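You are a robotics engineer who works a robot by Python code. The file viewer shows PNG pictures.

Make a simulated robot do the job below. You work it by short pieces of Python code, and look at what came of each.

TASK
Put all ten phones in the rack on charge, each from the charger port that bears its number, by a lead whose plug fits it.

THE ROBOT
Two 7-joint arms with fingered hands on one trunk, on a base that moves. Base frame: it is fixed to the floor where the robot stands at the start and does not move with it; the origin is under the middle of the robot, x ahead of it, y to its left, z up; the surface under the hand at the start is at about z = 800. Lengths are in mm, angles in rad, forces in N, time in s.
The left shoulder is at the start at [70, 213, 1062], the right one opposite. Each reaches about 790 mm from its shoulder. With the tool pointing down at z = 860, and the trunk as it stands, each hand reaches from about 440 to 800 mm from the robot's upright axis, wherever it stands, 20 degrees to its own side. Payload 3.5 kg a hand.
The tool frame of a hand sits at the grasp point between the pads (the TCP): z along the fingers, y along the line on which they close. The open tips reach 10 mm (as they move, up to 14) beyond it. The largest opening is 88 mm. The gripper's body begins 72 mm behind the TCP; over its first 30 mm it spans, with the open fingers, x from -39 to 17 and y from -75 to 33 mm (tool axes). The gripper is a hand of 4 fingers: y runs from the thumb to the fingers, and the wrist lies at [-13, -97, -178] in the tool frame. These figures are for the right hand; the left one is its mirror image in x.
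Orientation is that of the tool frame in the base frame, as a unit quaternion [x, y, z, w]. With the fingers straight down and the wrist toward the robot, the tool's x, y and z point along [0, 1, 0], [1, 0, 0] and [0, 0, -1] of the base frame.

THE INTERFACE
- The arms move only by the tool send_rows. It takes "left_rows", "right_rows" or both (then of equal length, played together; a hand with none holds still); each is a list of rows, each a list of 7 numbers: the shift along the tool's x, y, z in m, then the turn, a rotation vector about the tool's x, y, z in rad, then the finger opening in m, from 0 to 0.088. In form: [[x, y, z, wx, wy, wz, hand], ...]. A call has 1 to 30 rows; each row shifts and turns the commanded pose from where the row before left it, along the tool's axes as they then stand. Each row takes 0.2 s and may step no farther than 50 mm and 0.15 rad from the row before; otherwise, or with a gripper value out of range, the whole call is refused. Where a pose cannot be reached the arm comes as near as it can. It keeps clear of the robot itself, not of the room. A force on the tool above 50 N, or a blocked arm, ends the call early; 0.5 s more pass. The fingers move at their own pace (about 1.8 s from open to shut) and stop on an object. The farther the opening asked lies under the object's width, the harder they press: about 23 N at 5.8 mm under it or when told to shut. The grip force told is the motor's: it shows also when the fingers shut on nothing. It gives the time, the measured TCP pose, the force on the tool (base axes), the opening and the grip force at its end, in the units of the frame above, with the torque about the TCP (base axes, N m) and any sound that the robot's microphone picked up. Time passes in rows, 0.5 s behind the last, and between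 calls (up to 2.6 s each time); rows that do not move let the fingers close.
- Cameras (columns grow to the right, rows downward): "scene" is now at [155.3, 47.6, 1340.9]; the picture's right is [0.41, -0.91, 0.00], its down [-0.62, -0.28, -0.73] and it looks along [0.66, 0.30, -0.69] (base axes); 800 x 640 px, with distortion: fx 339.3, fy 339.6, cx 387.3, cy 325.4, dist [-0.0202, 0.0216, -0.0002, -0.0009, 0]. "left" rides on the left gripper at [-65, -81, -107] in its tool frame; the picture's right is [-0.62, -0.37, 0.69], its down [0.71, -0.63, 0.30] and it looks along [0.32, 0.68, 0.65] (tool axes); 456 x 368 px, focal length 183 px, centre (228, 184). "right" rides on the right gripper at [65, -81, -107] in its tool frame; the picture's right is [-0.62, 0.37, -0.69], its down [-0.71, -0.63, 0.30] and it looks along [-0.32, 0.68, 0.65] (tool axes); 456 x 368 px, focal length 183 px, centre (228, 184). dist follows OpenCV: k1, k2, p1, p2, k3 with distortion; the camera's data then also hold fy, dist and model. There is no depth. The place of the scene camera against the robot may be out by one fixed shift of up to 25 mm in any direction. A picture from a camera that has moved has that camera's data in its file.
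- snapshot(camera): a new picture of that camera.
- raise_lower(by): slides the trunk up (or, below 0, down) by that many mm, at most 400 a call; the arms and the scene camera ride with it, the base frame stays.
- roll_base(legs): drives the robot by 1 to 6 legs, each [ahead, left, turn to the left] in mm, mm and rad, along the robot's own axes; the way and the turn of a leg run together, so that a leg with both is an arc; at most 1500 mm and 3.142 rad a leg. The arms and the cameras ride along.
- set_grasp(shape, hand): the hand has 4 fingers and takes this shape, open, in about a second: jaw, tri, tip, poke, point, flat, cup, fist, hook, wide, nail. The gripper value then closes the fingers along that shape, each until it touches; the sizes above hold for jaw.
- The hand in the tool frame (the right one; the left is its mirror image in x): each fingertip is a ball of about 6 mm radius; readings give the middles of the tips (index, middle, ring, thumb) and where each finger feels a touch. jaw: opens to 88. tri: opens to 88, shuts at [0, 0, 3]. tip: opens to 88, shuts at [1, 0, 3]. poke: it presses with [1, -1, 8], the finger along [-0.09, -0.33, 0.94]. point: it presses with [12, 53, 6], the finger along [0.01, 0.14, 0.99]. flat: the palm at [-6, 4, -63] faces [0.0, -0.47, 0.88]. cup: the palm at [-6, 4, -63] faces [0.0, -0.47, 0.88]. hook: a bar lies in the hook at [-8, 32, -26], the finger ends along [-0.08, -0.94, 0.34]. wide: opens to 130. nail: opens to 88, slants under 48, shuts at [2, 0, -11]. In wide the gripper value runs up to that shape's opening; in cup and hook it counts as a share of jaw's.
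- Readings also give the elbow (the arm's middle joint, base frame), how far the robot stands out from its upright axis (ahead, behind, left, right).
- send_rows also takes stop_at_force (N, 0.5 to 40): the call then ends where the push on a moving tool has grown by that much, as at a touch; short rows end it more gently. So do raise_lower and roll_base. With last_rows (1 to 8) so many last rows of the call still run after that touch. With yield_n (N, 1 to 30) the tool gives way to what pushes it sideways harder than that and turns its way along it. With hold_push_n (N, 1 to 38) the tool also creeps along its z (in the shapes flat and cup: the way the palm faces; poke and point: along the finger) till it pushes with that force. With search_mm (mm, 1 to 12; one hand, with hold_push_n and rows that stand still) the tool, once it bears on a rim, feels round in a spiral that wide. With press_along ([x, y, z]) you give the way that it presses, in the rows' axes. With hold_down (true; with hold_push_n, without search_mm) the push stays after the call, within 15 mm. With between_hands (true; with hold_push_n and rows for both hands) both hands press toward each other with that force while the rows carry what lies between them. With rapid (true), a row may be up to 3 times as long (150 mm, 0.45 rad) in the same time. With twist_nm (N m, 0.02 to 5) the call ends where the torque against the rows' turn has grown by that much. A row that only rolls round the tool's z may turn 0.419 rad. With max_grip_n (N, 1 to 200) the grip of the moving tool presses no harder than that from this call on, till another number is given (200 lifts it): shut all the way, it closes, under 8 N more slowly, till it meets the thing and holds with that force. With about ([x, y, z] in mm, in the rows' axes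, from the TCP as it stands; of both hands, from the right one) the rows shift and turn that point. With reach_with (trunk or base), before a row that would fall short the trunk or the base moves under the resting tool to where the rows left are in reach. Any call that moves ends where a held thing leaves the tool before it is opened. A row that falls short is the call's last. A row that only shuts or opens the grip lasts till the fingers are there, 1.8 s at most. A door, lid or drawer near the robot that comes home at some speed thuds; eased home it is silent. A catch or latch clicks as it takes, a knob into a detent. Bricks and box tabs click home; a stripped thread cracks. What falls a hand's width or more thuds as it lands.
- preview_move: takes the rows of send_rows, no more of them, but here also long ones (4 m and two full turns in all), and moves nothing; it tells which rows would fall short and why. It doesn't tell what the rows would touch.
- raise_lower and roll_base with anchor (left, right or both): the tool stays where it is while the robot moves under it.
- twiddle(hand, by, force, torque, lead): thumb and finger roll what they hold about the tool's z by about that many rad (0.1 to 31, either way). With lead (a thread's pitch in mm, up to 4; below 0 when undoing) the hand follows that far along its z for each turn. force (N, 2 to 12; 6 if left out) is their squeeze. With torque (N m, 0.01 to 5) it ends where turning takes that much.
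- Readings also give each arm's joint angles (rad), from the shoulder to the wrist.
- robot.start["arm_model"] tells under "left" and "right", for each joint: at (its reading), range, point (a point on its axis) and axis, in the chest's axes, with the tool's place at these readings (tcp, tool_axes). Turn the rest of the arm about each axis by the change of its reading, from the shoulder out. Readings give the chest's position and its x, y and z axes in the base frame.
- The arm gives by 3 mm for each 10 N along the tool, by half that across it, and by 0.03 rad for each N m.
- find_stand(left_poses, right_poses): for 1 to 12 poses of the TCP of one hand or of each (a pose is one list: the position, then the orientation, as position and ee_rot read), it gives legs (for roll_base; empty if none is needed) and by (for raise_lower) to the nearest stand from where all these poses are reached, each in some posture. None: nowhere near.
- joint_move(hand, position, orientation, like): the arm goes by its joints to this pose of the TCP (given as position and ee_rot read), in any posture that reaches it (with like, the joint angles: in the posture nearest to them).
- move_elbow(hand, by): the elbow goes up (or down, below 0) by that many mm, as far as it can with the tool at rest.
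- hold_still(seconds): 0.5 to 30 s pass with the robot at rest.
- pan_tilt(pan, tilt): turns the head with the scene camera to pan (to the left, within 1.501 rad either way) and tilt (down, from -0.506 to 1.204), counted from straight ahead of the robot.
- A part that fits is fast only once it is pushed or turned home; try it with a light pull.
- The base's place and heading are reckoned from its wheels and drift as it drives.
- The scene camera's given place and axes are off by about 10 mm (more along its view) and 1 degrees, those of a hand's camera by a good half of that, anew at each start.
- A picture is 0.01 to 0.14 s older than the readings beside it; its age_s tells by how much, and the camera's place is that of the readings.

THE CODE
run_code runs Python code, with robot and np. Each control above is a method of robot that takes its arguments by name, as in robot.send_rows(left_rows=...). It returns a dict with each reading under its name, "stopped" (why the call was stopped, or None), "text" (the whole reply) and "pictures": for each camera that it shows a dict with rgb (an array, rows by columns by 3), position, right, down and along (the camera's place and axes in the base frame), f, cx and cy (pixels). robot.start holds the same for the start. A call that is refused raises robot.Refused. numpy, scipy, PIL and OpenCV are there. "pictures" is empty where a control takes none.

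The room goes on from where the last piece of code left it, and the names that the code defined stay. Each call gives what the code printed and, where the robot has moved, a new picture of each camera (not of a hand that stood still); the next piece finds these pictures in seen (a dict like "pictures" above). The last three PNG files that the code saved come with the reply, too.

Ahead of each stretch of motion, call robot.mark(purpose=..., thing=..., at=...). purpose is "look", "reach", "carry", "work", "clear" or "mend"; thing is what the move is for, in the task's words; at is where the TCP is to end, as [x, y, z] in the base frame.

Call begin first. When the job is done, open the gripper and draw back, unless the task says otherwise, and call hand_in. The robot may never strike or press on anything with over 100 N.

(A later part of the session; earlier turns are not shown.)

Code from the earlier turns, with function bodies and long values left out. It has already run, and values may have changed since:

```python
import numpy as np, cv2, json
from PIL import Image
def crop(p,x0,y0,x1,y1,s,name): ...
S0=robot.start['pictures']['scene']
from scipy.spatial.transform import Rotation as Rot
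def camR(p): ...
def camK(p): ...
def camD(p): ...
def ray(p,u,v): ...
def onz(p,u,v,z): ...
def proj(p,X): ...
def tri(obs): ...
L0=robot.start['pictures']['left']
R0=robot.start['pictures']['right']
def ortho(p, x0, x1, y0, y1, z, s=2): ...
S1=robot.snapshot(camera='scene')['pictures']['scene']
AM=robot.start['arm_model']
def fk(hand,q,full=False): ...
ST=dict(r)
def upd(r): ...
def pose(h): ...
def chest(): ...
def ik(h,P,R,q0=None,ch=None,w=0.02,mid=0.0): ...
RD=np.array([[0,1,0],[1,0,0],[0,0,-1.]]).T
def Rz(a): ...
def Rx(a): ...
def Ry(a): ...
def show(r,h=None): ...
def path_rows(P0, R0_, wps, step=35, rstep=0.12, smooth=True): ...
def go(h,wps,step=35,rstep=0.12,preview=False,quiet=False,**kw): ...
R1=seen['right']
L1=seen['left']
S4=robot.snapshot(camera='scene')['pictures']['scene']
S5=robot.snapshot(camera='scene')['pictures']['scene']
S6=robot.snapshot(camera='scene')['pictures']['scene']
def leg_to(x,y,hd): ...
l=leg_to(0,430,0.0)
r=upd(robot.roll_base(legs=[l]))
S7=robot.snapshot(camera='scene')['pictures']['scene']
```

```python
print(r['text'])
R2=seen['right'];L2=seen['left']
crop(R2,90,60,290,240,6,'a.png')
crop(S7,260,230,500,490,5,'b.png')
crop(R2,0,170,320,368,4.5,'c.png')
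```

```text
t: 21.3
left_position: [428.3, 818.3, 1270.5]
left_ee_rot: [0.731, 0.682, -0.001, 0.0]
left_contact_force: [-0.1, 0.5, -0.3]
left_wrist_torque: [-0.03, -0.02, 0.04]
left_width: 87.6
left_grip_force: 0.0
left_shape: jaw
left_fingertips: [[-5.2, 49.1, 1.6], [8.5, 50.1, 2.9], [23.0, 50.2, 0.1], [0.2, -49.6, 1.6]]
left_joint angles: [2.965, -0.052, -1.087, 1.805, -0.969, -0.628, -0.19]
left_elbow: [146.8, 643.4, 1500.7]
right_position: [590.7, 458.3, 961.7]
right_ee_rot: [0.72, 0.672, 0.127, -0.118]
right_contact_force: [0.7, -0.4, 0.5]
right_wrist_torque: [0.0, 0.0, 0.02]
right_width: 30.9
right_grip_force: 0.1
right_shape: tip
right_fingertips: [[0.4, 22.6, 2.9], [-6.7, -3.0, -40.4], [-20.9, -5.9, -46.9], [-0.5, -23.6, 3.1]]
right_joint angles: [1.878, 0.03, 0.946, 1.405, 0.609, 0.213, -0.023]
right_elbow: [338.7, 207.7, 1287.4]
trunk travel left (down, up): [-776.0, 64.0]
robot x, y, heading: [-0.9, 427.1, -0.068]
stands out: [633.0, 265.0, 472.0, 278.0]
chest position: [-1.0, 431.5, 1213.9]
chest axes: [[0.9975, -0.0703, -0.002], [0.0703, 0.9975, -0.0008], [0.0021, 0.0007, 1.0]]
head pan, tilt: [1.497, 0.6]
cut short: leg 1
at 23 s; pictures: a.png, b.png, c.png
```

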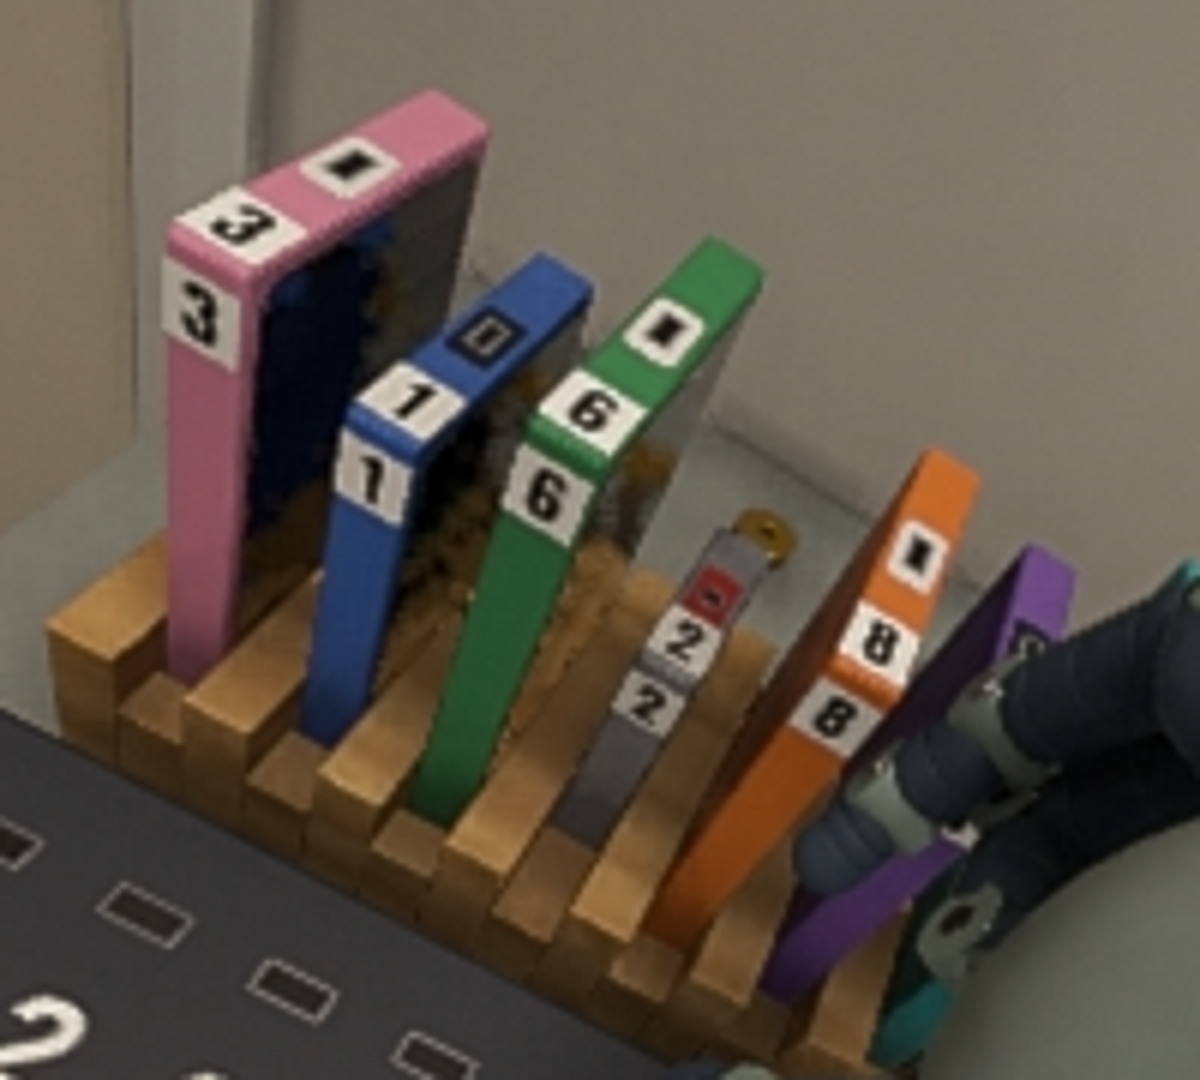

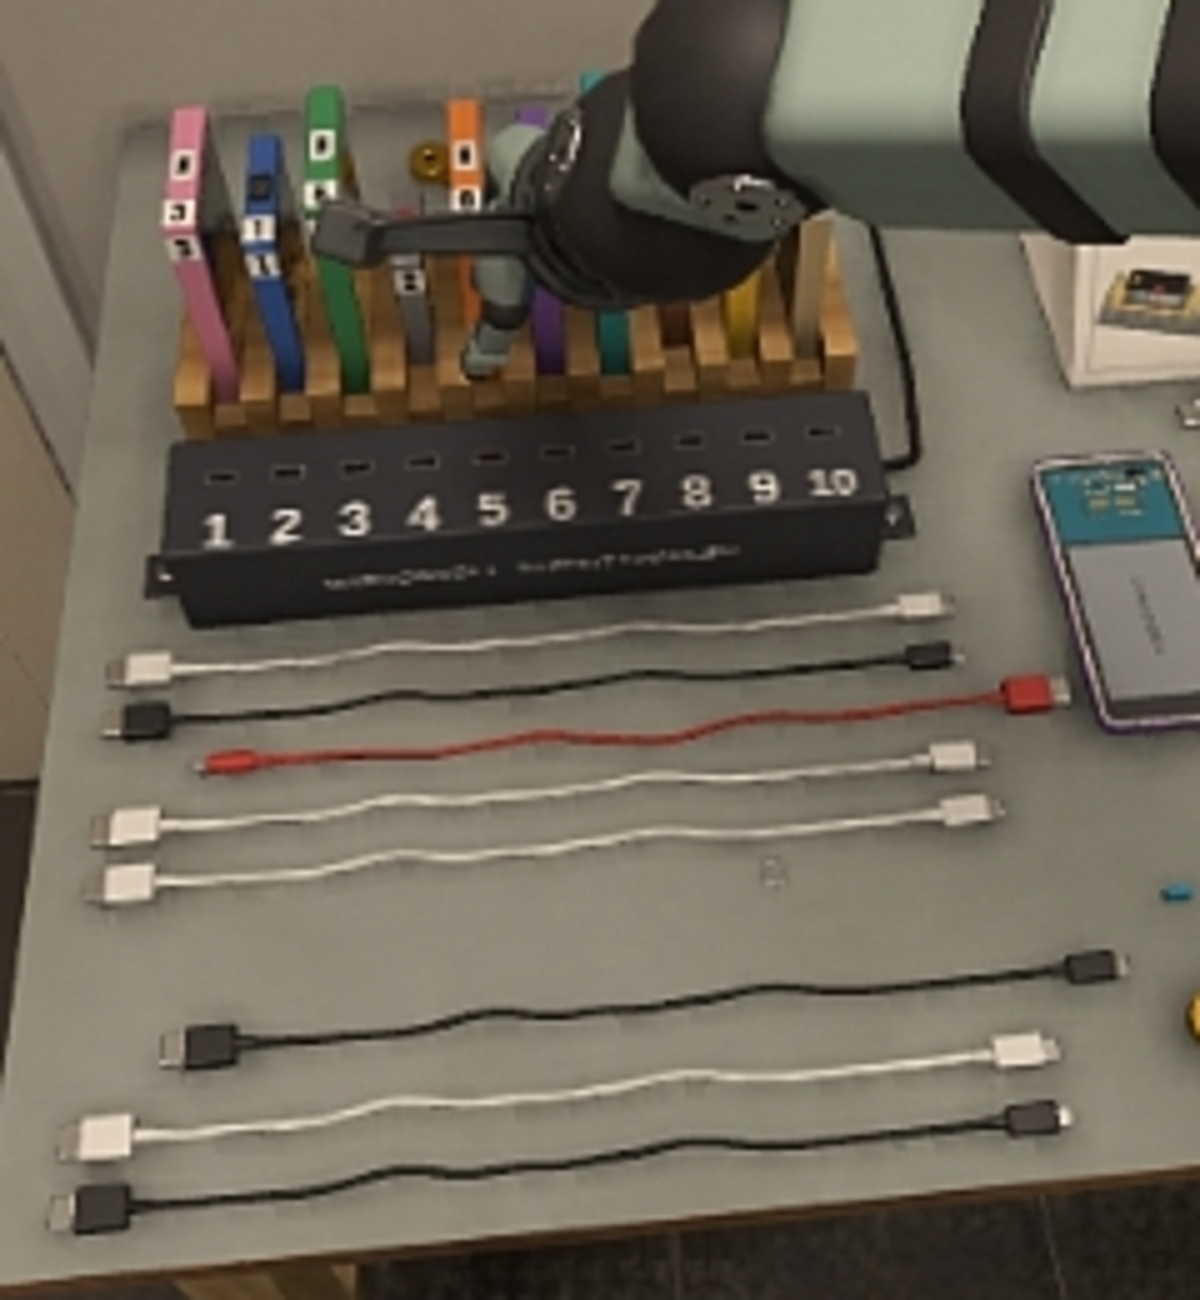

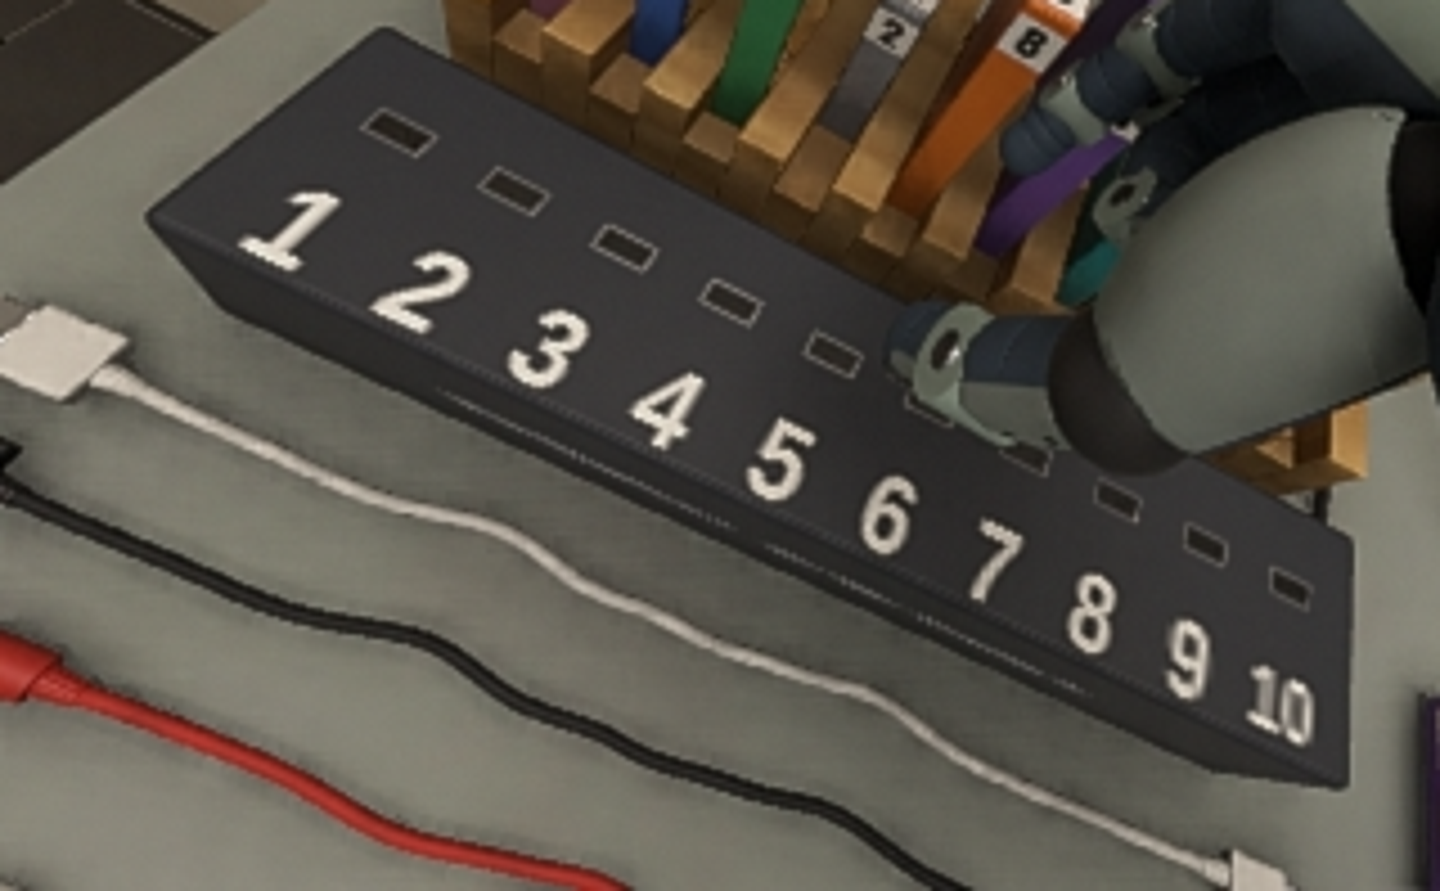

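```python
import pickle
from scipy.sparse import lil_matrix
PIC={};STANDS={0:np.array([1.1,4.1,-0.001]),1:np.array(ST['robot x, y, heading'])};REF=1
def addpic(n,p,cam,stand,st=None):
    PIC[n]=dict(p=p,cam=cam,stand=stand,g=cv2.cvtColor(p['rgb'],cv2.COLOR_RGB2GRAY).astype(np.float32),R=camR(p),t=np.array(p['position'],float),K=camK(p),D=camD(p),e=np.zeros(6),st=st)
for n,p,c,s in [('S0',S0,'scene',0),('S1',S1,'scene',0),('S4',S4,'scene',0),('S5',S5,'scene',0),('S7',S7,'scene',1),('R0',R0,'right',0),('R1',R1,'right',0),('R2',R2,'right',1),('L0',L0,'left',0),('L1',L1,'left',0),('L2',L2,'left',1)]: addpic(n,p,c,s)
CAL=dict(scene=np.zeros(6),left=np.zeros(6),right=np.zeros(6),sshift=np.zeros(3));SE={0:np.zeros(3),1:np.zeros(3)}
def rv(v): return Rot.from_rotvec(v).as_matrix()
def standT(s,se=None):
    e=(SE if se is None else se)[s];Rs=rv([0,0,e[2]/1000]);b=np.r_[STANDS[s][:2],0]
    return Rs,b-Rs@b+np.r_[e[:2],0]      # world = Rs@odo + ts
def campose(n,cal=None,se=None,e=None):
    P=PIC[n];cal=cal or CAL;c=cal[P['cam']]+(P['e'] if e is None else e)
    t=P['t']+P['R']@c[:3];R=P['R']@rv(c[3:]/1000)
    if P['cam']=='scene': t=t+rv([0,0,STANDS[P['stand']][2]])@cal['sshift']
    Rs,ts=standT(P['stand'],se);return Rs@R,Rs@t+ts
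def pj_(K,k,Xc):
    x=Xc[...,0]/Xc[...,2];y=Xc[...,1]/Xc[...,2];r2=x*x+y*y;f=1+k[0]*r2+k[1]*r2*r2
    return np.stack([K[0,0]*(x*f+2*k[2]*x*y+k[3]*(r2+2*x*x))+K[0,2],K[1,1]*(y*f+k[2]*(r2+2*y*y)+2*k[3]*x*y)+K[1,2]],-1)
def PJ(n,X):
    R,t=campose(n);return pj_(PIC[n]['K'],PIC[n]['D'],(np.array(X,float)-t)@R)
def RAY(n,u,v):
    R,t=campose(n);q=cv2.undistortPoints(np.array([[[u,v]]],float),PIC[n]['K'],PIC[n]['D'])[0,0]
    d=R@np.array([q[0],q[1],1]);return t,d/np.linalg.norm(d)
def ONZ(n,u,v,z):
    o,d=RAY(n,u,v);return o+d*(z-o[2])/d[2]
def TRI(obs):
    A=np.zeros((3,3));b=np.zeros(3)
    for n,(u,v) in obs.items():
        o,d=RAY(n,u,v);M=np.eye(3)-np.outer(d,d);A+=M;b+=M@o
    return np.linalg.solve(A,b)
OBS={}
def ob(n,**kw):
    for k,uv in kw.items(): OBS.setdefault(k,{})[n]=np.array(uv,float)
ob('R2',p1=(88.7,199.6),p5=(185.1,248.9),p10=(286.7,300.7),pink=(148.3,87.5),blue=(170.8,116.2),green=(200.8,115.2),grey=(208.7,159.3),orange=(242.8,152.0))
ob('S7',p1=(304,325.2),p5=(358,321.4),p10=(424.4,316.4),pink=(296.6,262.8),blue=(312.2,267.2),green=(324.4,259),orange=(352.8,261))
ob('S4',p1=(239.3,328.2),p5=(281.3,336.8),p10=(336.7,348.8),pink=(247.7,275.2),green=(267.3,277.2),orange=(290.2,284.8),purple=(301.5,288.7),teal=(311.7,285.3),brown=(325.5,301.5),yellow=(335.3,297.2),beige=(346.7,293.5))
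ob('S0',p1=(263.8,289.3),p5=(307,300.7),p10=(367,316.8),pink=(277.7,232.8),green=(299,235),orange=(322.2,244.2),purple=(334.3,249),teal=(345.3,245.2),yellow=(371,260),beige=(382.8,255.5))
ob('S5',p5=(661.4,483.8),p10=(740,575.8),green=(705.6,419.8),grey=(707,448.6),orange=(732.2,449.8),purple=(748.2,466.6),teal=(773,477.6),brown=(777.2,510.8))
ob('R0',p10=(24.2,94.4),brown=(45.2,30.2),yellow=(61,36.6),beige=(78,44.2))
ob('R1',p10=(24.2,120.2),beige=(80.5,17.5))
ob('L0',p10=(296,140.2),beige=(251.8,104),yellow=(248.4,118.6),teal=(227,133.8),orange=(215.6,154.4))
ob('L1',p10=(318.8,163.2),beige=(283.2,133.8),teal=(261.4,157.2),green=(236.2,186))
PT={k:TRI(o) for k,o in OBS.items()}
TOOLOBS=[]   # (cam, point in the nominal camera frame, uv, sigma)
ZOBS={}
def BA(verbose=True,sig=0.3):
    global CAL
    keys=[k for k in OBS if len(OBS[k])>=2];pics=sorted({n for k in keys for n in OBS[k]});sts=[s for s in STANDS if s!=REF]
    x0=np.r_[CAL['scene'],CAL['left'],CAL['right'],CAL['sshift'],np.ravel([SE[s] for s in sts]),np.ravel([PIC[n]['e'] for n in pics]),np.ravel([PT[k] for k in keys])]
    o1=21;o2=o1+3*len(sts);o3=o2+6*len(pics);ki={k:i for i,k in enumerate(keys)}
    per={n:([ki[k] for k in keys if n in OBS[k]],np.array([OBS[k][n] for k in keys if n in OBS[k]])) for n in pics}
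    pri=np.r_[[6,6,10,15,15,15],[4,4,6,10,10,10]*2,[12]*3,[15,15,25]*len(sts),np.ravel([[.4,.4,.4,1.2,1.2,1.2] if PIC[n]['cam']!='scene' else [.6,.6,.6,2,2,2] for n in pics])]
    def un(x):
        cal=dict(scene=x[:6],left=x[6:12],right=x[12:18],sshift=x[18:21]);se={s:x[o1+3*i:o1+3*i+3] for i,s in enumerate(sts)};se[REF]=np.zeros(3);return cal,se
    def rp(x,j,cal,se):
        n=pics[j];R,t=campose(n,cal,se,x[o2+6*j:o2+6*j+6]);idx,uv=per[n]
        return ((pj_(PIC[n]['K'],PIC[n]['D'],(x[o3:].reshape(-1,3)[idx]-t)@R)-uv)/sig).ravel()
    Kh=PIC['R0']['K']
    def rx(x,cal):
        out=[(pj_(Kh,np.zeros(5),(X-cal[c][:3])@rv(cal[c][3:]/1000))-uv)/s for c,X,uv,s in TOOLOBS]
        out+=[np.array([(x[o3+3*ki[k]+2]-z)/s]) for k,(z,s) in ZOBS.items() if k in ki]
        return np.concatenate(out) if out else np.zeros(0)
    x=x0.copy()
    for it in range(8):
        cal,se=un(x);N=len(x);H=np.zeros((N,N));g=np.zeros(N);allr=[]
        for j,n in enumerate(pics):
            r0=rp(x,j,cal,se);allr.append(r0*sig);c=PIC[n]['cam'];b={'scene':0,'left':6,'right':12}[c]
            cols=list(range(b,b+6))+([18,19,20] if c=='scene' else [])+list(range(o2+6*j,o2+6*j+6))
            if PIC[n]['stand']!=REF: i=sts.index(PIC[n]['stand']);cols+=list(range(o1+3*i,o1+3*i+3))
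            J=np.zeros((len(r0),len(cols)+3*len(per[n][0])))
            for a,cc in enumerate(cols):
                xx=x.copy();xx[cc]+=.01;J[:,a]=(rp(xx,j,*un(xx))-r0)/.01
            for a in range(3):
                xx=x.copy();xx[o3+a::3]+=.01;dd=((rp(xx,j,cal,se)-r0)/.01).reshape(-1,2)
                for m in range(len(dd)): J[2*m:2*m+2,len(cols)+3*m+a]=dd[m]
            cols+=[o3+3*i+a for i in per[n][0] for a in range(3)]
            e=np.repeat(np.linalg.norm(r0.reshape(-1,2),axis=1),2);w=1/(1+(e/(2 if it>2 else 10))**2)
            H[np.ix_(cols,cols)]+=J.T@(J*w[:,None]);g[cols]+=J.T@(w*r0)
        r0=rx(x,cal)
        if len(r0):
            cols=list(range(6,18))+[o3+3*ki[k]+2 for k in ZOBS if k in ki];J=np.zeros((len(r0),len(cols)))
            for a,cc in enumerate(cols):
                xx=x.copy();xx[cc]+=.01;J[:,a]=(rx(xx,un(xx)[0])-r0)/.01
            H[np.ix_(cols,cols)]+=J.T@J;g[cols]+=J.T@r0
        H[np.arange(o3),np.arange(o3)]+=1/pri**2;g[:o3]+=x[:o3]/pri**2
        H[np.arange(o3,N),np.arange(o3,N)]+=1e-5
        x=x-np.linalg.solve(H,g)
    cal,se=un(x);CAL={k:v.copy() for k,v in cal.items()};SE.update({k:v.copy() for k,v in se.items()})
    for j,n in enumerate(pics): PIC[n]['e']=x[o2+6*j:o2+6*j+6].copy()
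    for k in keys: PT[k]=x[o3+3*ki[k]:o3+3*ki[k]+3].copy()
    sd=np.sqrt(np.diag(np.linalg.inv(H)));global SD;SD={k:sd[o3+3*ki[k]:o3+3*ki[k]+3] for k in keys}
    if verbose:
        for i,k in enumerate(['scene','left','right']): print(k,CAL[k],'sd',sd[6*i:6*i+6])
        print('sshift',CAL['sshift'],'stands',SE,'extra',r0)
        print({n:(len(per[n][0]),round(float(np.median(np.linalg.norm(allr[j].reshape(-1,2),axis=1))),2)) for j,n in enumerate(pics)})
BA()
for k in PT: print(k,PT[k],SD[k])
```

```text
scene [-2.57  3.39 -5.61 19.06 -8.31  4.35] sd [2.41 4.67 4.44 3.51 4.95 4.1 ]
left [-0.71 -0.32 -3.68 -4.18  1.16  7.52] sd [3.21 3.25 3.66 6.39 6.15 4.83]
right [ 1.08 -1.38  1.08 -2.09  2.28  7.54] sd [3.02 3.01 3.76 5.83 3.88 3.53]
sshift [-8.66  0.65 -6.23] stands {0: array([-25.61,  -0.73,  -8.14]), 1: array([0., 0., 0.])} extra []
{'L0': (5, 0.12), 'L1': (4, 0.16), 'R0': (4, 0.2), 'R1': (2, 0.13), 'R2': (8, 0.1), 'S0': (10, 0.22), 'S4': (11, 0.29), 'S5': (8, 0.19), 'S7': (7, 0.08)}
p1 [593.84 584.34 860.85] [4.1  2.97 3.46]
p5 [596.38 464.26 860.8 ] [4.22 3.16 3.33]
p10 [599.38 313.73 861.  ] [4.53 3.69 3.36]
pink [687.31 587.26 961.88] [4.57 3.15 3.16]
blue [687.65 557.   945.68] [5.95 3.38 4.57]
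green [688.07 526.65 968.14] [4.5  3.08 3.03]
grey [689.39 496.37 918.24] [4.61 3.11 3.32]
orange [689.44 466.68 956.51] [4.46 3.16 3.01]
purple [690.   436.08 950.87] [5.37 3.7  3.82]
teal [690.34 406.17 966.76] [4.72 3.45 3.23]
brown [692.95 377.   920.31] [4.73 3.52 3.37]
yellow [691.1  345.55 942.8 ] [4.63 3.65 3.23]
beige [691.28 315.34 961.44] [4.59 3.73 3.  ]
at 23 s; pictures: none, as the robot has not moved
```

```python
def sample(n,X,col=True):
    R,t=campose(n);Xc=(X-t)@R;uv=pj_(PIC[n]['K'],PIC[n]['D'],Xc)-0.5;uv[Xc[...,2]<1]=-99
    return cv2.remap(PIC[n]['p']['rgb'] if col else PIC[n]['g'],uv[...,0].astype(np.float32),uv[...,1].astype(np.float32),cv2.INTER_CUBIC,borderValue=0)
def plane(n,O,U,V,ur,vr,s,grid=10,gamma=1.0):
    us=np.arange(ur[0],ur[1],np.sign(ur[1]-ur[0])/s);vs=np.arange(vr[0],vr[1],np.sign(vr[1]-vr[0])/s)
    X=np.array(O,float)+us[None,:,None]*np.array(U,float)+vs[:,None,None]*np.array(V,float)
    im=sample(n,X);im=(255*(im/255.)**gamma).astype(np.uint8).copy()
    if grid:
        ov=im.copy()
        for g in np.arange(np.ceil(min(ur)/grid)*grid,max(ur)+.1,grid):
            c=int(round(abs(g-ur[0])*s));cv2.line(ov,(c,0),(c,im.shape[0]),(0,255,255),1)
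        for g in np.arange(np.ceil(min(vr)/grid)*grid,max(vr)+.1,grid):
            c=int(round(abs(g-vr[0])*s));cv2.line(ov,(0,c),(im.shape[1],c),(0,255,255),1)
        im=cv2.addWeighted(im,.7,ov,.3,0)
        for g in np.arange(np.ceil(min(ur)/grid)*grid,max(ur)+.1,grid):
            cv2.putText(im,'%g'%g,(int(round(abs(g-ur[0])*s))+1,11),0,.38,(255,255,0),1)
        for g in np.arange(np.ceil(min(vr)/grid)*grid,max(vr)+.1,grid):
            cv2.putText(im,'%g'%g,(0,int(round(abs(g-vr[0])*s))-1),0,.38,(255,255,0),1)
    return im
def save(im,name): Image.fromarray(im).save(name)
P,R=pose('right')
save(plane('R2',P+R[:,0]*1,R[:,1],R[:,2],(-70,70),(-110,25),7,gamma=.6),'a.png')
crop(R2,180,140,340,290,7,'b.png')
tips=np.array(ST['right_fingertips']);print(tips,PJ('R2',P+tips@R.T))
crop(S0,490,0,760,270,4,'c.png')
```

```text
[[  0.4  22.6   2.9]
 [ -6.7  -3.  -40.4]
 [-20.9  -5.9 -46.9]
 [ -0.5 -23.6   3.1]] [[229.46 202.54]
 [268.91 221.65]
 [288.81 237.76]
 [206.82 249.04]]
at 23 s; pictures: a.png, b.png, c.png
```

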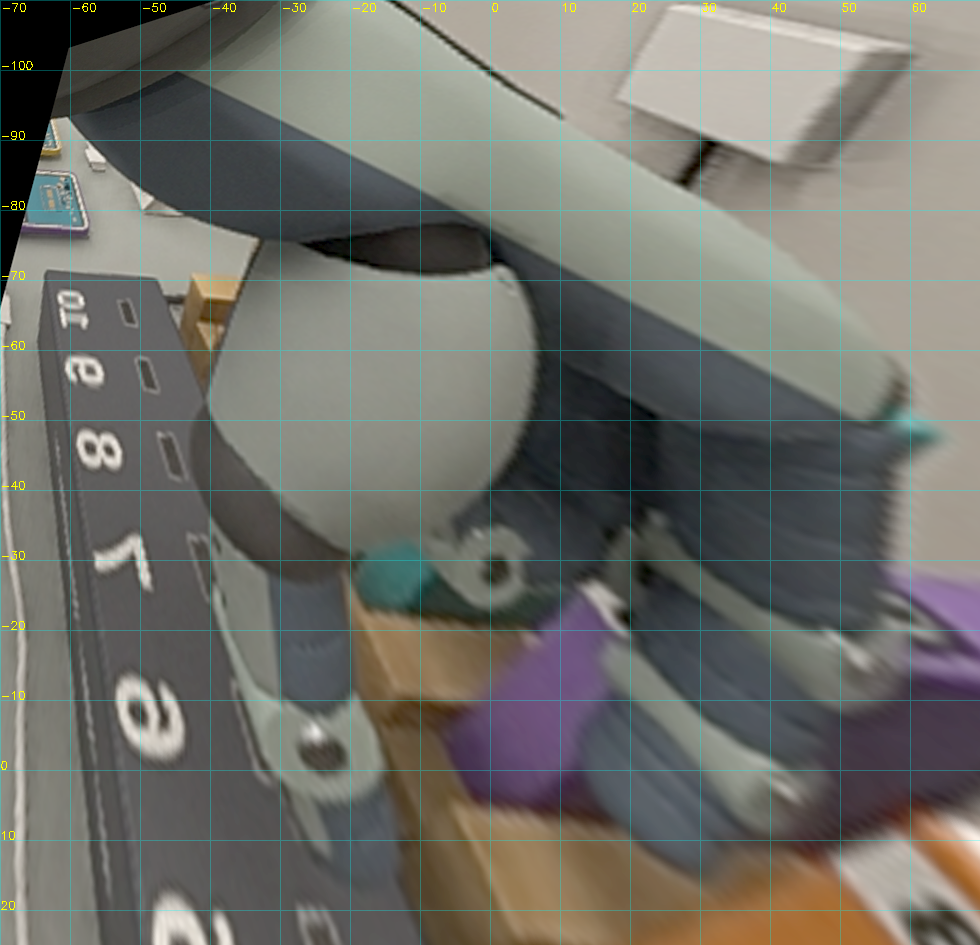

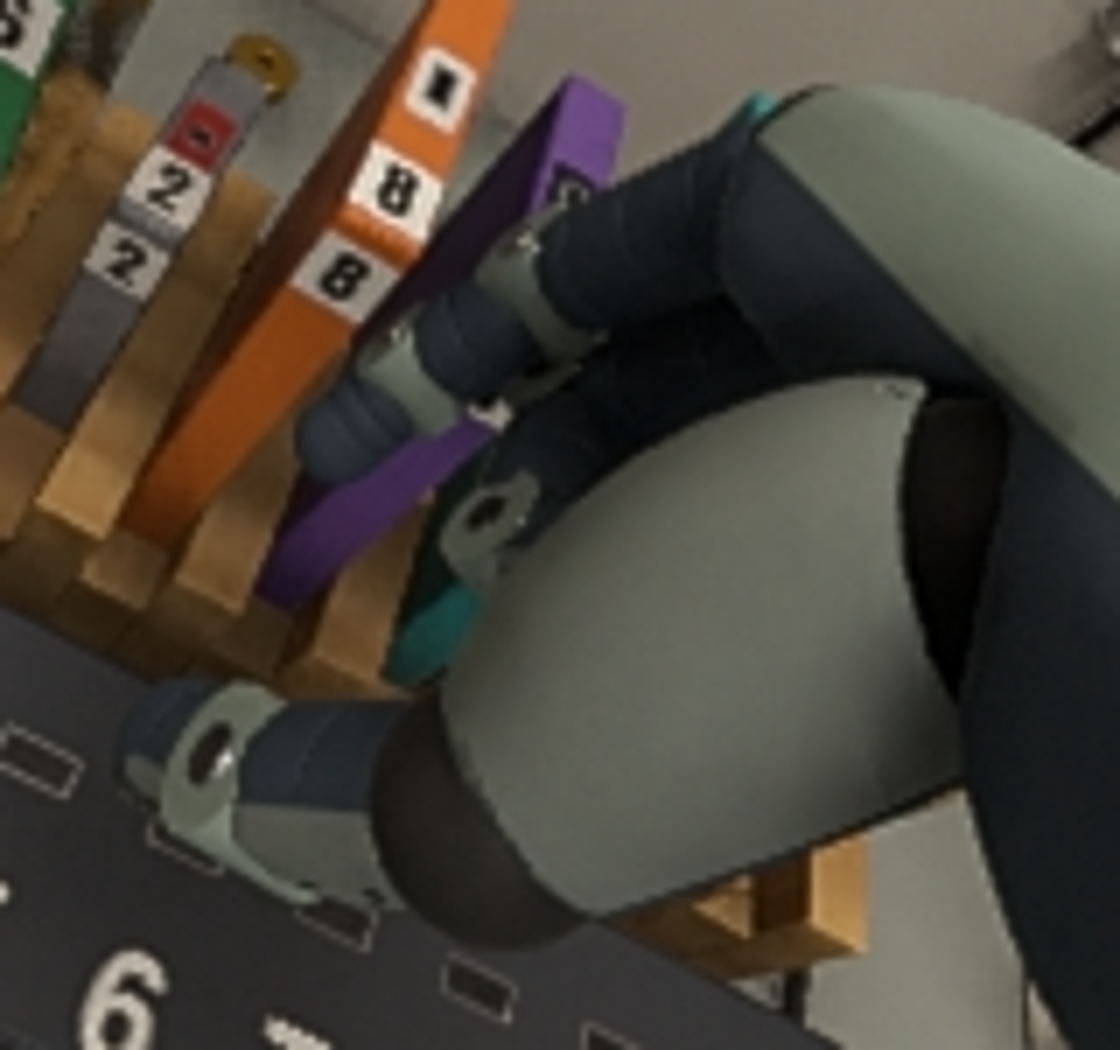

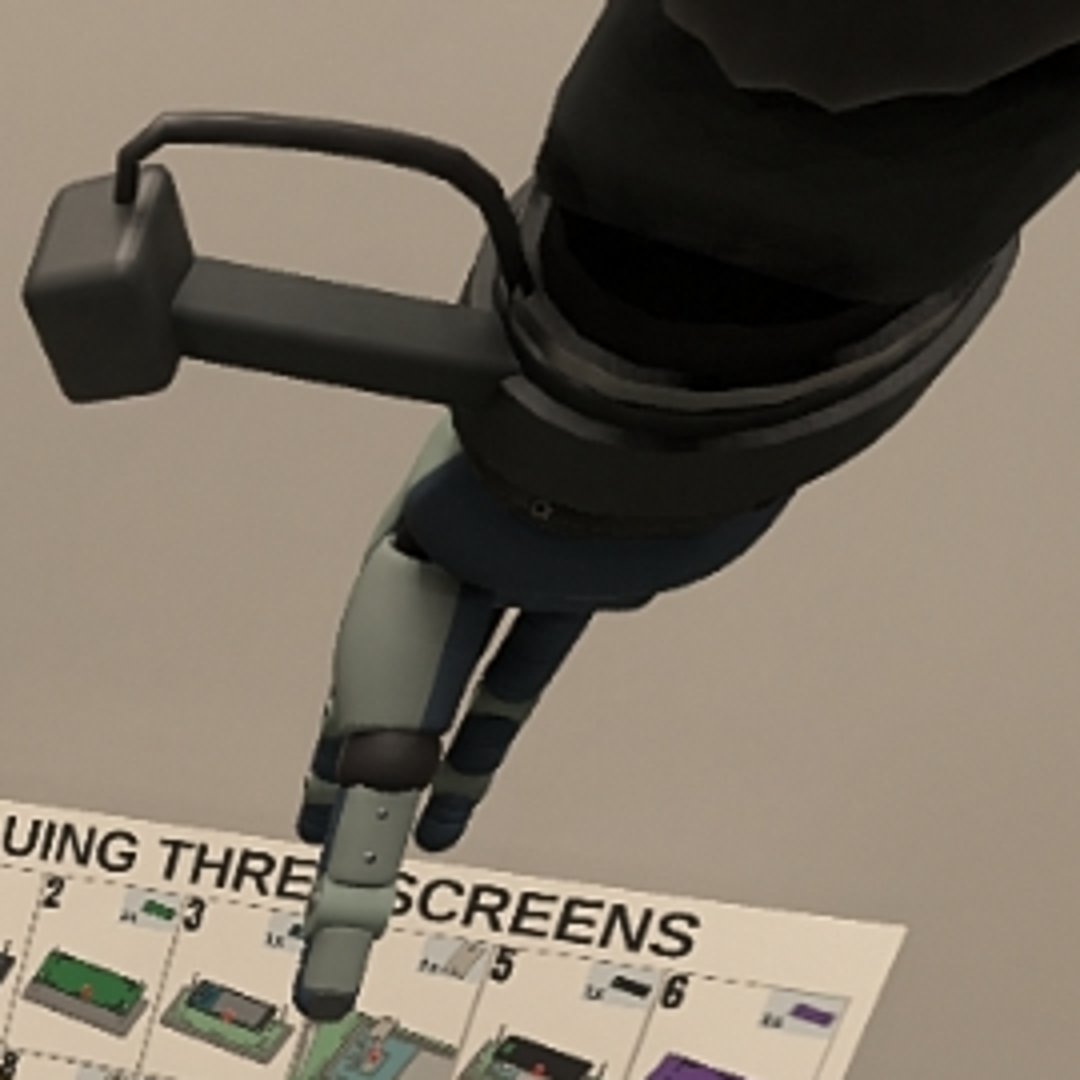

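```python
def match(ref,n,X,half=9,srch=4,s=3,U=(0,-1,0),V=(-1,0,0),halfv=None):
    U=np.array(U,float);V=np.array(V,float);hv=halfv or half
    def grid(h,k):
        a=np.arange(-round(h*s),round(h*s)+1)/s;b=np.arange(-round(k*s),round(k*s)+1)/s
        return X+a[None,:,None]*U+b[:,None,None]*V
    G=grid(half+srch,hv+srch)
    for m in(ref,n):
        uv=PJ(m,G[[0,0,-1,-1],[0,-1,0,-1]]);H,W=PIC[m]['g'].shape
        R,t=campose(m)
        if ((X-t)@R)[2]<20 or uv.min()<1 or uv[:,0].max()>W-1 or uv[:,1].max()>H-1: return None,0
    def res(m): 
        J=PJ(m,[X+U,X+V])-PJ(m,X);return 1/np.linalg.svd(J)[1].min()
    ra,rb=res(ref),res(n)
    A=sample(ref,G).astype(np.float32);B=sample(n,G).astype(np.float32)
    if rb>ra: A=cv2.GaussianBlur(A,(0,0),max(.3,.45*s*np.sqrt(rb**2-ra**2)))
    else: B=cv2.GaussianBlur(B,(0,0),max(.3,.45*s*np.sqrt(ra**2-rb**2)))
    k=int(round(srch*s));T=A[k:-k,k:-k]
    C=cv2.matchTemplate(B,T,cv2.TM_CCOEFF_NORMED);j,i=np.unravel_index(C.argmax(),C.shape)
    if i in(0,C.shape[1]-1) or j in(0,C.shape[0]-1): return None,0
    di=.5*(C[j,i-1]-C[j,i+1])/(C[j,i-1]-2*C[j,i]+C[j,i+1]);dj=.5*(C[j-1,i]-C[j+1,i])/(C[j-1,i]-2*C[j,i]+C[j+1,i])
    return PJ(n,X+U*(i+di-k)/s+V*(j+dj-k)/s),float(C[j,i])
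save(plane('S7',(0,0,812),(0,1,0),(1,0,0),(660,180),(600,250),3,grid=20),'a.png')
save(plane('R2',(0,0,861),(0,1,0),(1,0,0),(620,280),(630,540),4,grid=10),'b.png')
save(plane('R2',(0,0,812),(0,1,0),(1,0,0),(660,520),(560,440),8,grid=10),'c.png')
```

```text
at 23 s; pictures: a.png, b.png, c.png
```

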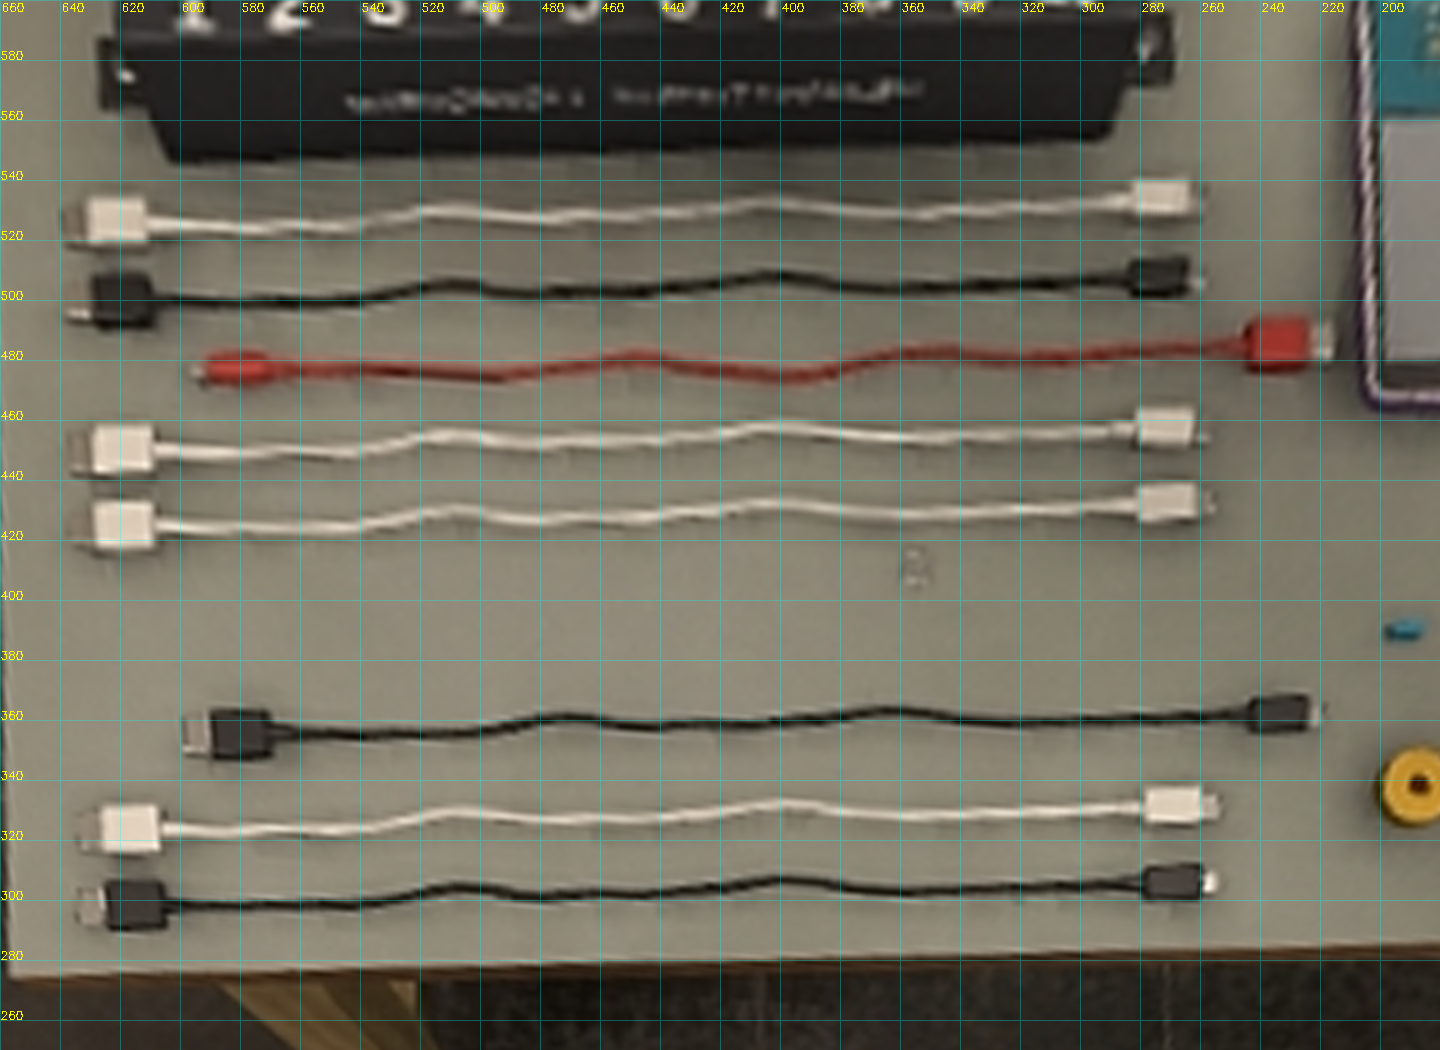

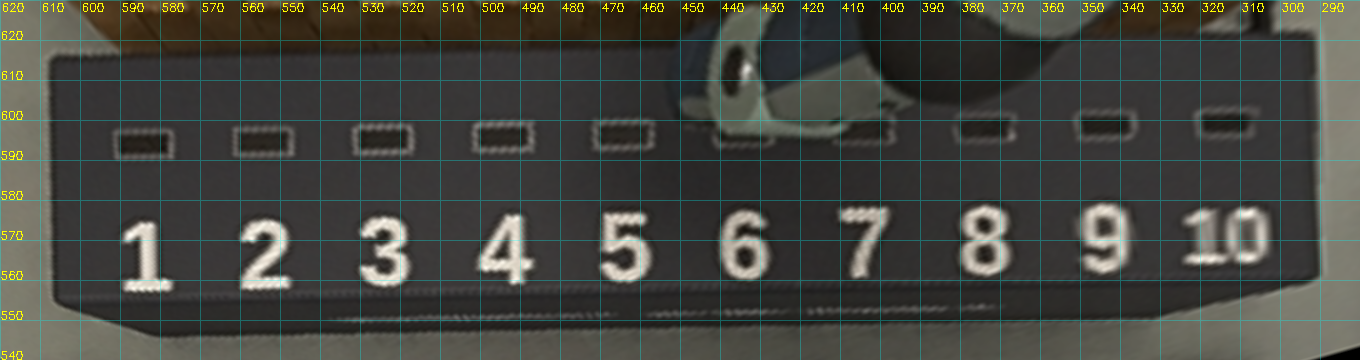

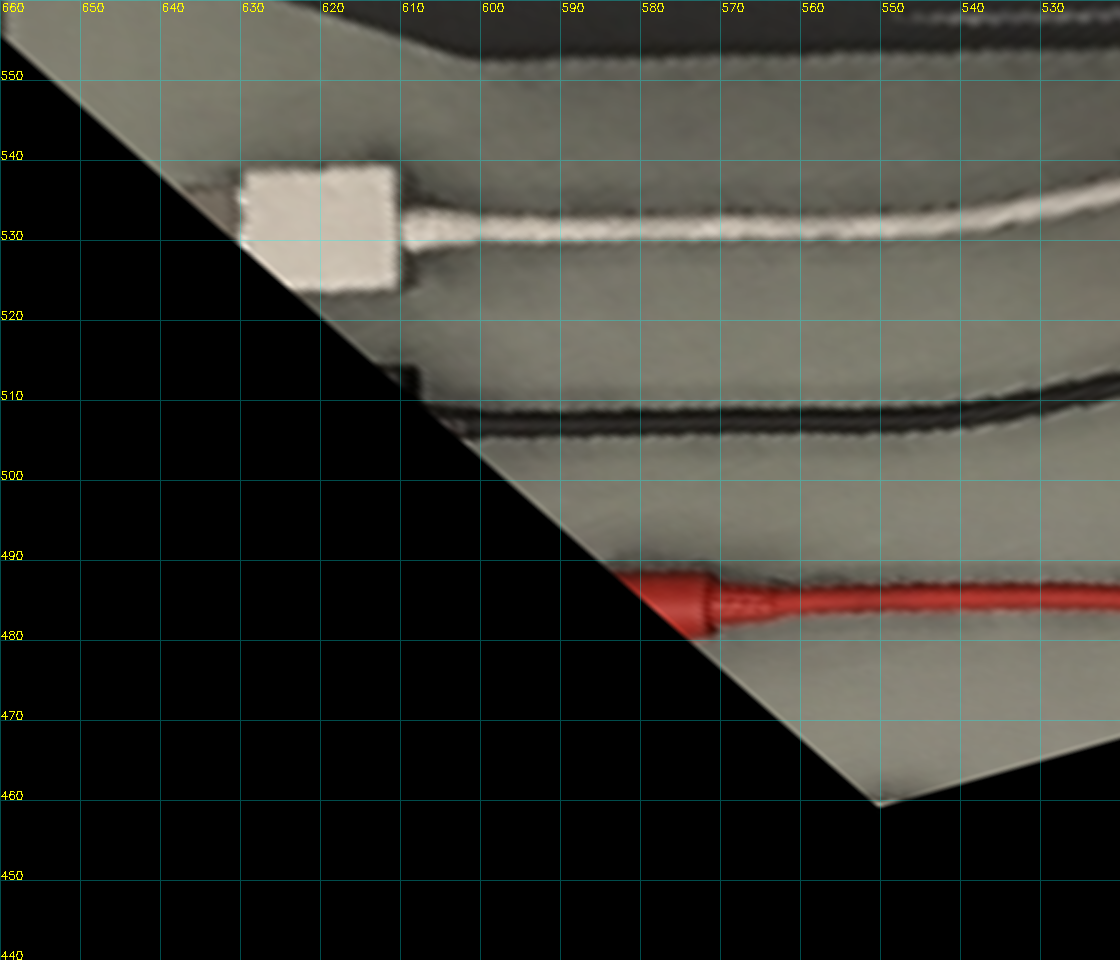

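```python
FEAT={}
def feat(k,ref,X,half,halfv=None,U=(0,-1,0),V=(-1,0,0)):
    X=np.array(X,float);FEAT[k]=dict(ref=ref,half=half,halfv=halfv,U=U,V=V);PT[k]=X;OBS[k]={ref:PJ(ref,X)}
def rematch(pics,keys=None,srch=5,thr=.85):
    for k in (keys or FEAT):
        f=FEAT[k];ref=f['ref'];o,d=RAY(ref,*OBS[k][ref]);X=o+d*((PT[k]-o)@d)
        for n in pics:
            if n==ref: continue
            uv,c=match(ref,n,X,f['half'],srch,U=f['U'],V=f['V'],halfv=f['halfv'])
            if c>thr: OBS[k][n]=uv
            else: OBS[k].pop(n,None)
e=(PT['p10']-PT['p1'])/9
for i in range(10): feat('d%d'%(i+1),'R2',PT['p1']+e*i+[-28.5,0,0],11)
for i in(0,1,2,3,4,8,9): 
    o=dict(OBS.get('p%d'%(i+1),{}));feat('p%d'%(i+1),'R2',PT['p1']+e*i if i else PT['p1'],11,7)
LP={1:((527,621),(534,273)),2:((499.5,619),(508,274)),3:((485,234),(477,581)),4:((450.5,619),(458,272)),5:((425,618.5),(433,271)),6:((355,580),(362,234)),7:((324,616.5),(332,269)),8:((298,615),(306,269))}
for i,(a,b) in LP.items():
    for nm,p in(('A',a),('B',b)):
        uv=PJ('S7',[*p,812]);feat('%s%d'%(nm,i),'S7',ONZ('S7',*uv,804),15,11)
for k,(uv,z,h) in dict(nut1=((504.5,434),806,16),nut2=((525.5,432),806,16),pcb1=((482,329),808,18),pcb2=((522,328),808,18),pcb3=((559,323),808,18),tab=((439.5,333),803,10)).items(): feat(k,'S7',ONZ('S7',*uv,z),h)
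ALL=list(PIC)
rematch(ALL,srch=9,thr=.8);BA(False);rematch(ALL,srch=4);BA()
for k in PT: print(k,PT[k],list(OBS[k]))
```

```text
scene [-3.92  2.06 -5.36 18.7  -9.11  4.02] sd [1.87 4.26 4.04 2.51 3.59 3.41]
left [-1.45  1.06 -3.89 -2.7   3.28  4.89] sd [2.85 2.72 3.31 3.82 3.38 3.37]
right [ 1.17 -1.42  2.34  1.33  0.35  5.66] sd [2.59 2.79 3.45 4.64 3.11 3.09]
sshift [-6.72 -0.23 -8.5 ] stands {0: array([-22.85,  -2.3 ,  -4.94]), 1: array([0., 0., 0.])} extra []
{'L0': (23, 0.11), 'L1': (25, 0.15), 'L2': (11, 0.05), 'R0': (5, 0.07), 'R1': (3, 0.14), 'R2': (18, 0.07), 'S0': (32, 0.06), 'S4': (37, 0.1), 'S5': (15, 0.1), 'S7': (34, 0.1)}
p1 [594.41 584.2  860.93] ['R2', 'S4', 'S7']
p5 [596.3  464.07 860.92] ['R2']
p10 [601.09 314.48 860.8 ] ['R2', 'S5', 'R0', 'R1']
pink [687.47 587.37 961.92] ['R2', 'S7', 'S4', 'S0']
blue [688.09 557.29 945.61] ['R2', 'S7']
green [688.37 526.98 968.13] ['R2', 'S7', 'S4', 'S0', 'S5', 'L1']
grey [689.87 496.88 918.32] ['R2', 'S5']
orange [690.01 467.27 956.48] ['R2', 'S7', 'S4', 'S0', 'S5', 'L0']
purple [690.51 436.64 951.04] ['S4', 'S0', 'S5']
teal [691.26 406.98 966.7 ] ['S4', 'S0', 'S5', 'L0', 'L1']
brown [692.64 377.32 921.6 ] ['S4', 'S5', 'R0']
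yellow [691.65 346.5  943.41] ['S4', 'S0', 'R0', 'L0']
beige [692.58 316.31 961.64] ['S4', 'S0', 'R0', 'R1', 'L0', 'L1']
d1 [566.27 584.68 859.77] ['R2', 'S0', 'S4', 'S7', 'L0', 'L1', 'L2']
d2 [567.02 554.58 859.81] ['R2', 'S0', 'S4', 'S7', 'L0', 'L1', 'L2']
d3 [567.74 524.42 859.97] ['R2', 'S0', 'S4', 'S7', 'L0', 'L1', 'L2']
d4 [568.41 494.26 860.15] ['R2', 'S0', 'S4', 'S7', 'L0', 'L1', 'L2']
d5 [569.24 464.13 859.95] ['R2', 'S0', 'S4', 'S5', 'S7', 'L0', 'L1', 'L2']
d6 [569.9  434.06 860.29] ['R2', 'S0', 'S4', 'S5', 'S7', 'L0', 'L1', 'L2']
d7 [570.65 404.08 860.15] ['R2', 'S0', 'S4', 'S5', 'S7', 'L0', 'L1']
d8 [571.29 374.12 860.3 ] ['R2', 'S0', 'S4', 'S5', 'S7', 'L0', 'L1']
d9 [572.03 344.07 860.29] ['R2', 'S0', 'S4', 'S5', 'S7', 'L0', 'L1']
d10 [572.74 314.06 860.32] ['R2', 'S0', 'S4', 'S5', 'S7', 'L0', 'L1']
p2 [595.2  554.55 859.33] ['R2']
p3 [595.07 524.21 860.88] ['R2']
p4 [596.04 494.18 860.79] ['R2']
p9 [600.21 344.61 860.88] ['R2', 'S0', 'S4', 'S5', 'S7']
A1 [532.7  623.29 804.96] ['S7', 'S0', 'S4', 'L1', 'L2']
B1 [539.35 272.55 805.44] ['S7', 'S0', 'S4', 'L0', 'L1']
A2 [507.17 622.11 802.44] ['S7', 'S4', 'L2']
B2 [516.08 272.59 801.61] ['S7', 'S0', 'S4', 'L0', 'L1']
A3 [491.5  232.5  803.14] ['S7', 'S0', 'S4', 'L0']
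B3 [483.47 582.92 803.66] ['S7', 'S0', 'S4', 'L2']
A4 [455.5  620.93 805.38] ['S7', 'S0', 'S4', 'L1', 'L2']
B4 [463.41 271.42 805.06] ['S7', 'S0', 'S4', 'L0', 'L1']
A5 [429.7  620.14 805.63] ['S7', 'S0', 'S4', 'L1', 'L2']
B5 [438.25 270.23 805.01] ['S7', 'S0', 'S4', 'L0', 'L1']
A6 [360.92 582.55 802.37] ['S7', 'S4', 'L0', 'L1']
B6 [368.21 232.55 801.29] ['S7', 'S0', 'S4', 'L1']
A7 [328.41 618.72 804.6 ] ['S7', 'S0', 'S4', 'L0', 'L1']
B7 [336.62 268.31 804.84] ['S7', 'S0', 'S4']
A8 [303.31 618.27 800.09] ['S7', 'L0', 'L1']
B8 [311.25 267.59 801.86] ['S7', 'S0', 'S4']
nut1 [339.46 185.54 806.  ] ['S7']
nut2 [340.02 146.97 811.67] ['S7']
pcb1 [590.27 173.63 810.48] ['S7']
pcb2 [587.04  78.04 810.81] ['S7', 'S4']
pcb3 [595.7  -19.78 808.  ] ['S7']
tab [594.58 274.13 800.47] ['S7', 'S0', 'S4', 'R0', 'R1', 'L0', 'L1', 'S5']
at 23 s; pictures: none, as the robot has not moved
```

```python
rng=np.random.default_rng(0)
def best(h,P,R,base,n=5):
    ch=(np.array([base[0],base[1],base[2]],float),Rz(base[3]) if len(base)>3 else np.eye(3));rg=np.array(AM[h]['range']);out=[]
    sg=-1 if h=='left' else 1
    for q0 in [[1.9,.3,sg*1.0,1.4,sg*.6,.2,0],[1.0,.6,sg*.6,1.4,0,.8,0],[1.0,.6,sg*.6,1.4,0,-.8,0],[1.5,.8,sg*1.2,1.2,sg*1.,-1,sg*1.],[1.5,.8,sg*1.2,1.2,-sg*1.,1,-sg*1.]][:n]:
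        s=ik(h,P,R,q0,ch,w=.001,mid=.25)
        if s['ep']<2 and s['er']<.02: out.append(s)
    out.sort(key=lambda s:-s['margin']);return out
def rep(name,h,P,R,base):
    o=best(h,P,R,base);seenq=[]
    if not o: print(name,'NONE')
    for s in o:
        if all(np.abs(s['q']-q).max()>.5 for q in seenq):
            seenq.append(s['q']);print(name,s['q'],'m %.2f'%s['margin'],'elb',np.round(s['elbow']))
for base in [(110,330,1130)]:
    print(base)
    rep('L pick B4','left',(463,275,808),Rx(-48)@RD,base)
    rep('L pick B8','left',(311,270,808),Rx(-48)@RD,base)
    for y in(587,450,316): rep('L ins %d'%y,'left',(690,y,970),Rx(42)@RD,base)
    for y in(584,314): rep('R A %d'%y,'right',(597,y,875),Rx(27)@RD,base)
base=(110,480,1130);print(base)
rep('R pick B4','right',(463,275,808),Rx(-45)@RD,base)
rep('R pick B8','right',(311,270,808),Rx(-45)@RD,base)
for y in(587,450,316): rep('R ins %d'%y,'right',(690,y,970),Rx(45)@RD,base)
for y in(584,314): rep('L A %d'%y,'left',(597,y,875),Rx(-27)@RD,base)
```

```text
(110, 330, 1130)
L pick B4 [ 1.3   0.5   0.82  2.22 -0.6   0.94 -0.93] m 0.29 elb [ 432.  665. 1040.]
L pick B8 [-0.19  0.52  1.64  2.45 -0.96  0.69 -2.51] m 0.06 elb [130. 662. 864.]
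L pick B8 [1.2  0.03 0.87 2.45 0.88 1.81 0.62] m 0.06 elb [ 446.  528. 1006.]
L ins 587 [ 2.28  0.03  0.46  1.67  1.03  0.13 -0.4 ] m 0.43 elb [ 418.  537. 1304.]
L ins 450 [ 2.18 -0.29  0.63  1.37  1.22 -0.07 -0.35] m 0.12 elb [ 419.  442. 1270.]
L ins 316 [ 1.2  -0.22  2.12  1.08  0.18  1.96 -2.49] m 0.05 elb [ 447.  453. 1043.]
R A 584 [ 1.37 -0.3   1.66  1.13  0.96  0.77 -0.32] m 0.10 elb [ 446.  231. 1079.]
R A 314 [ 1.81  0.53  1.07  2.03  0.61  0.57 -0.1 ] m 0.48 elb [ 441.  -11. 1182.]
(110, 480, 1130)
R pick B4 NONE
R pick B8 NONE
R ins 587 [ 1.79  0.28  1.24  1.55  0.46  0.28 -0.06] m 0.68 elb [ 464.  212. 1184.]
R ins 450 [ 1.85  0.67  1.13  1.75  0.36  0.14 -0.22] m 0.77 elb [ 419.  104. 1188.]
R ins 316 [ 1.86  0.99  1.13  1.72  0.38 -0.11 -0.47] m 0.80 elb [ 357.   33. 1170.]
L A 584 [ 2.1   0.67  0.6   2.12  0.22  0.44 -0.27] m 0.40 elb [ 399.  861. 1232.]
L A 314 [ 1.64 -0.04  1.32  1.57  0.9   0.59  0.08] m 0.36 elb [ 471.  652. 1146.]
at 23 s; pictures: none, as the robot has not moved
```

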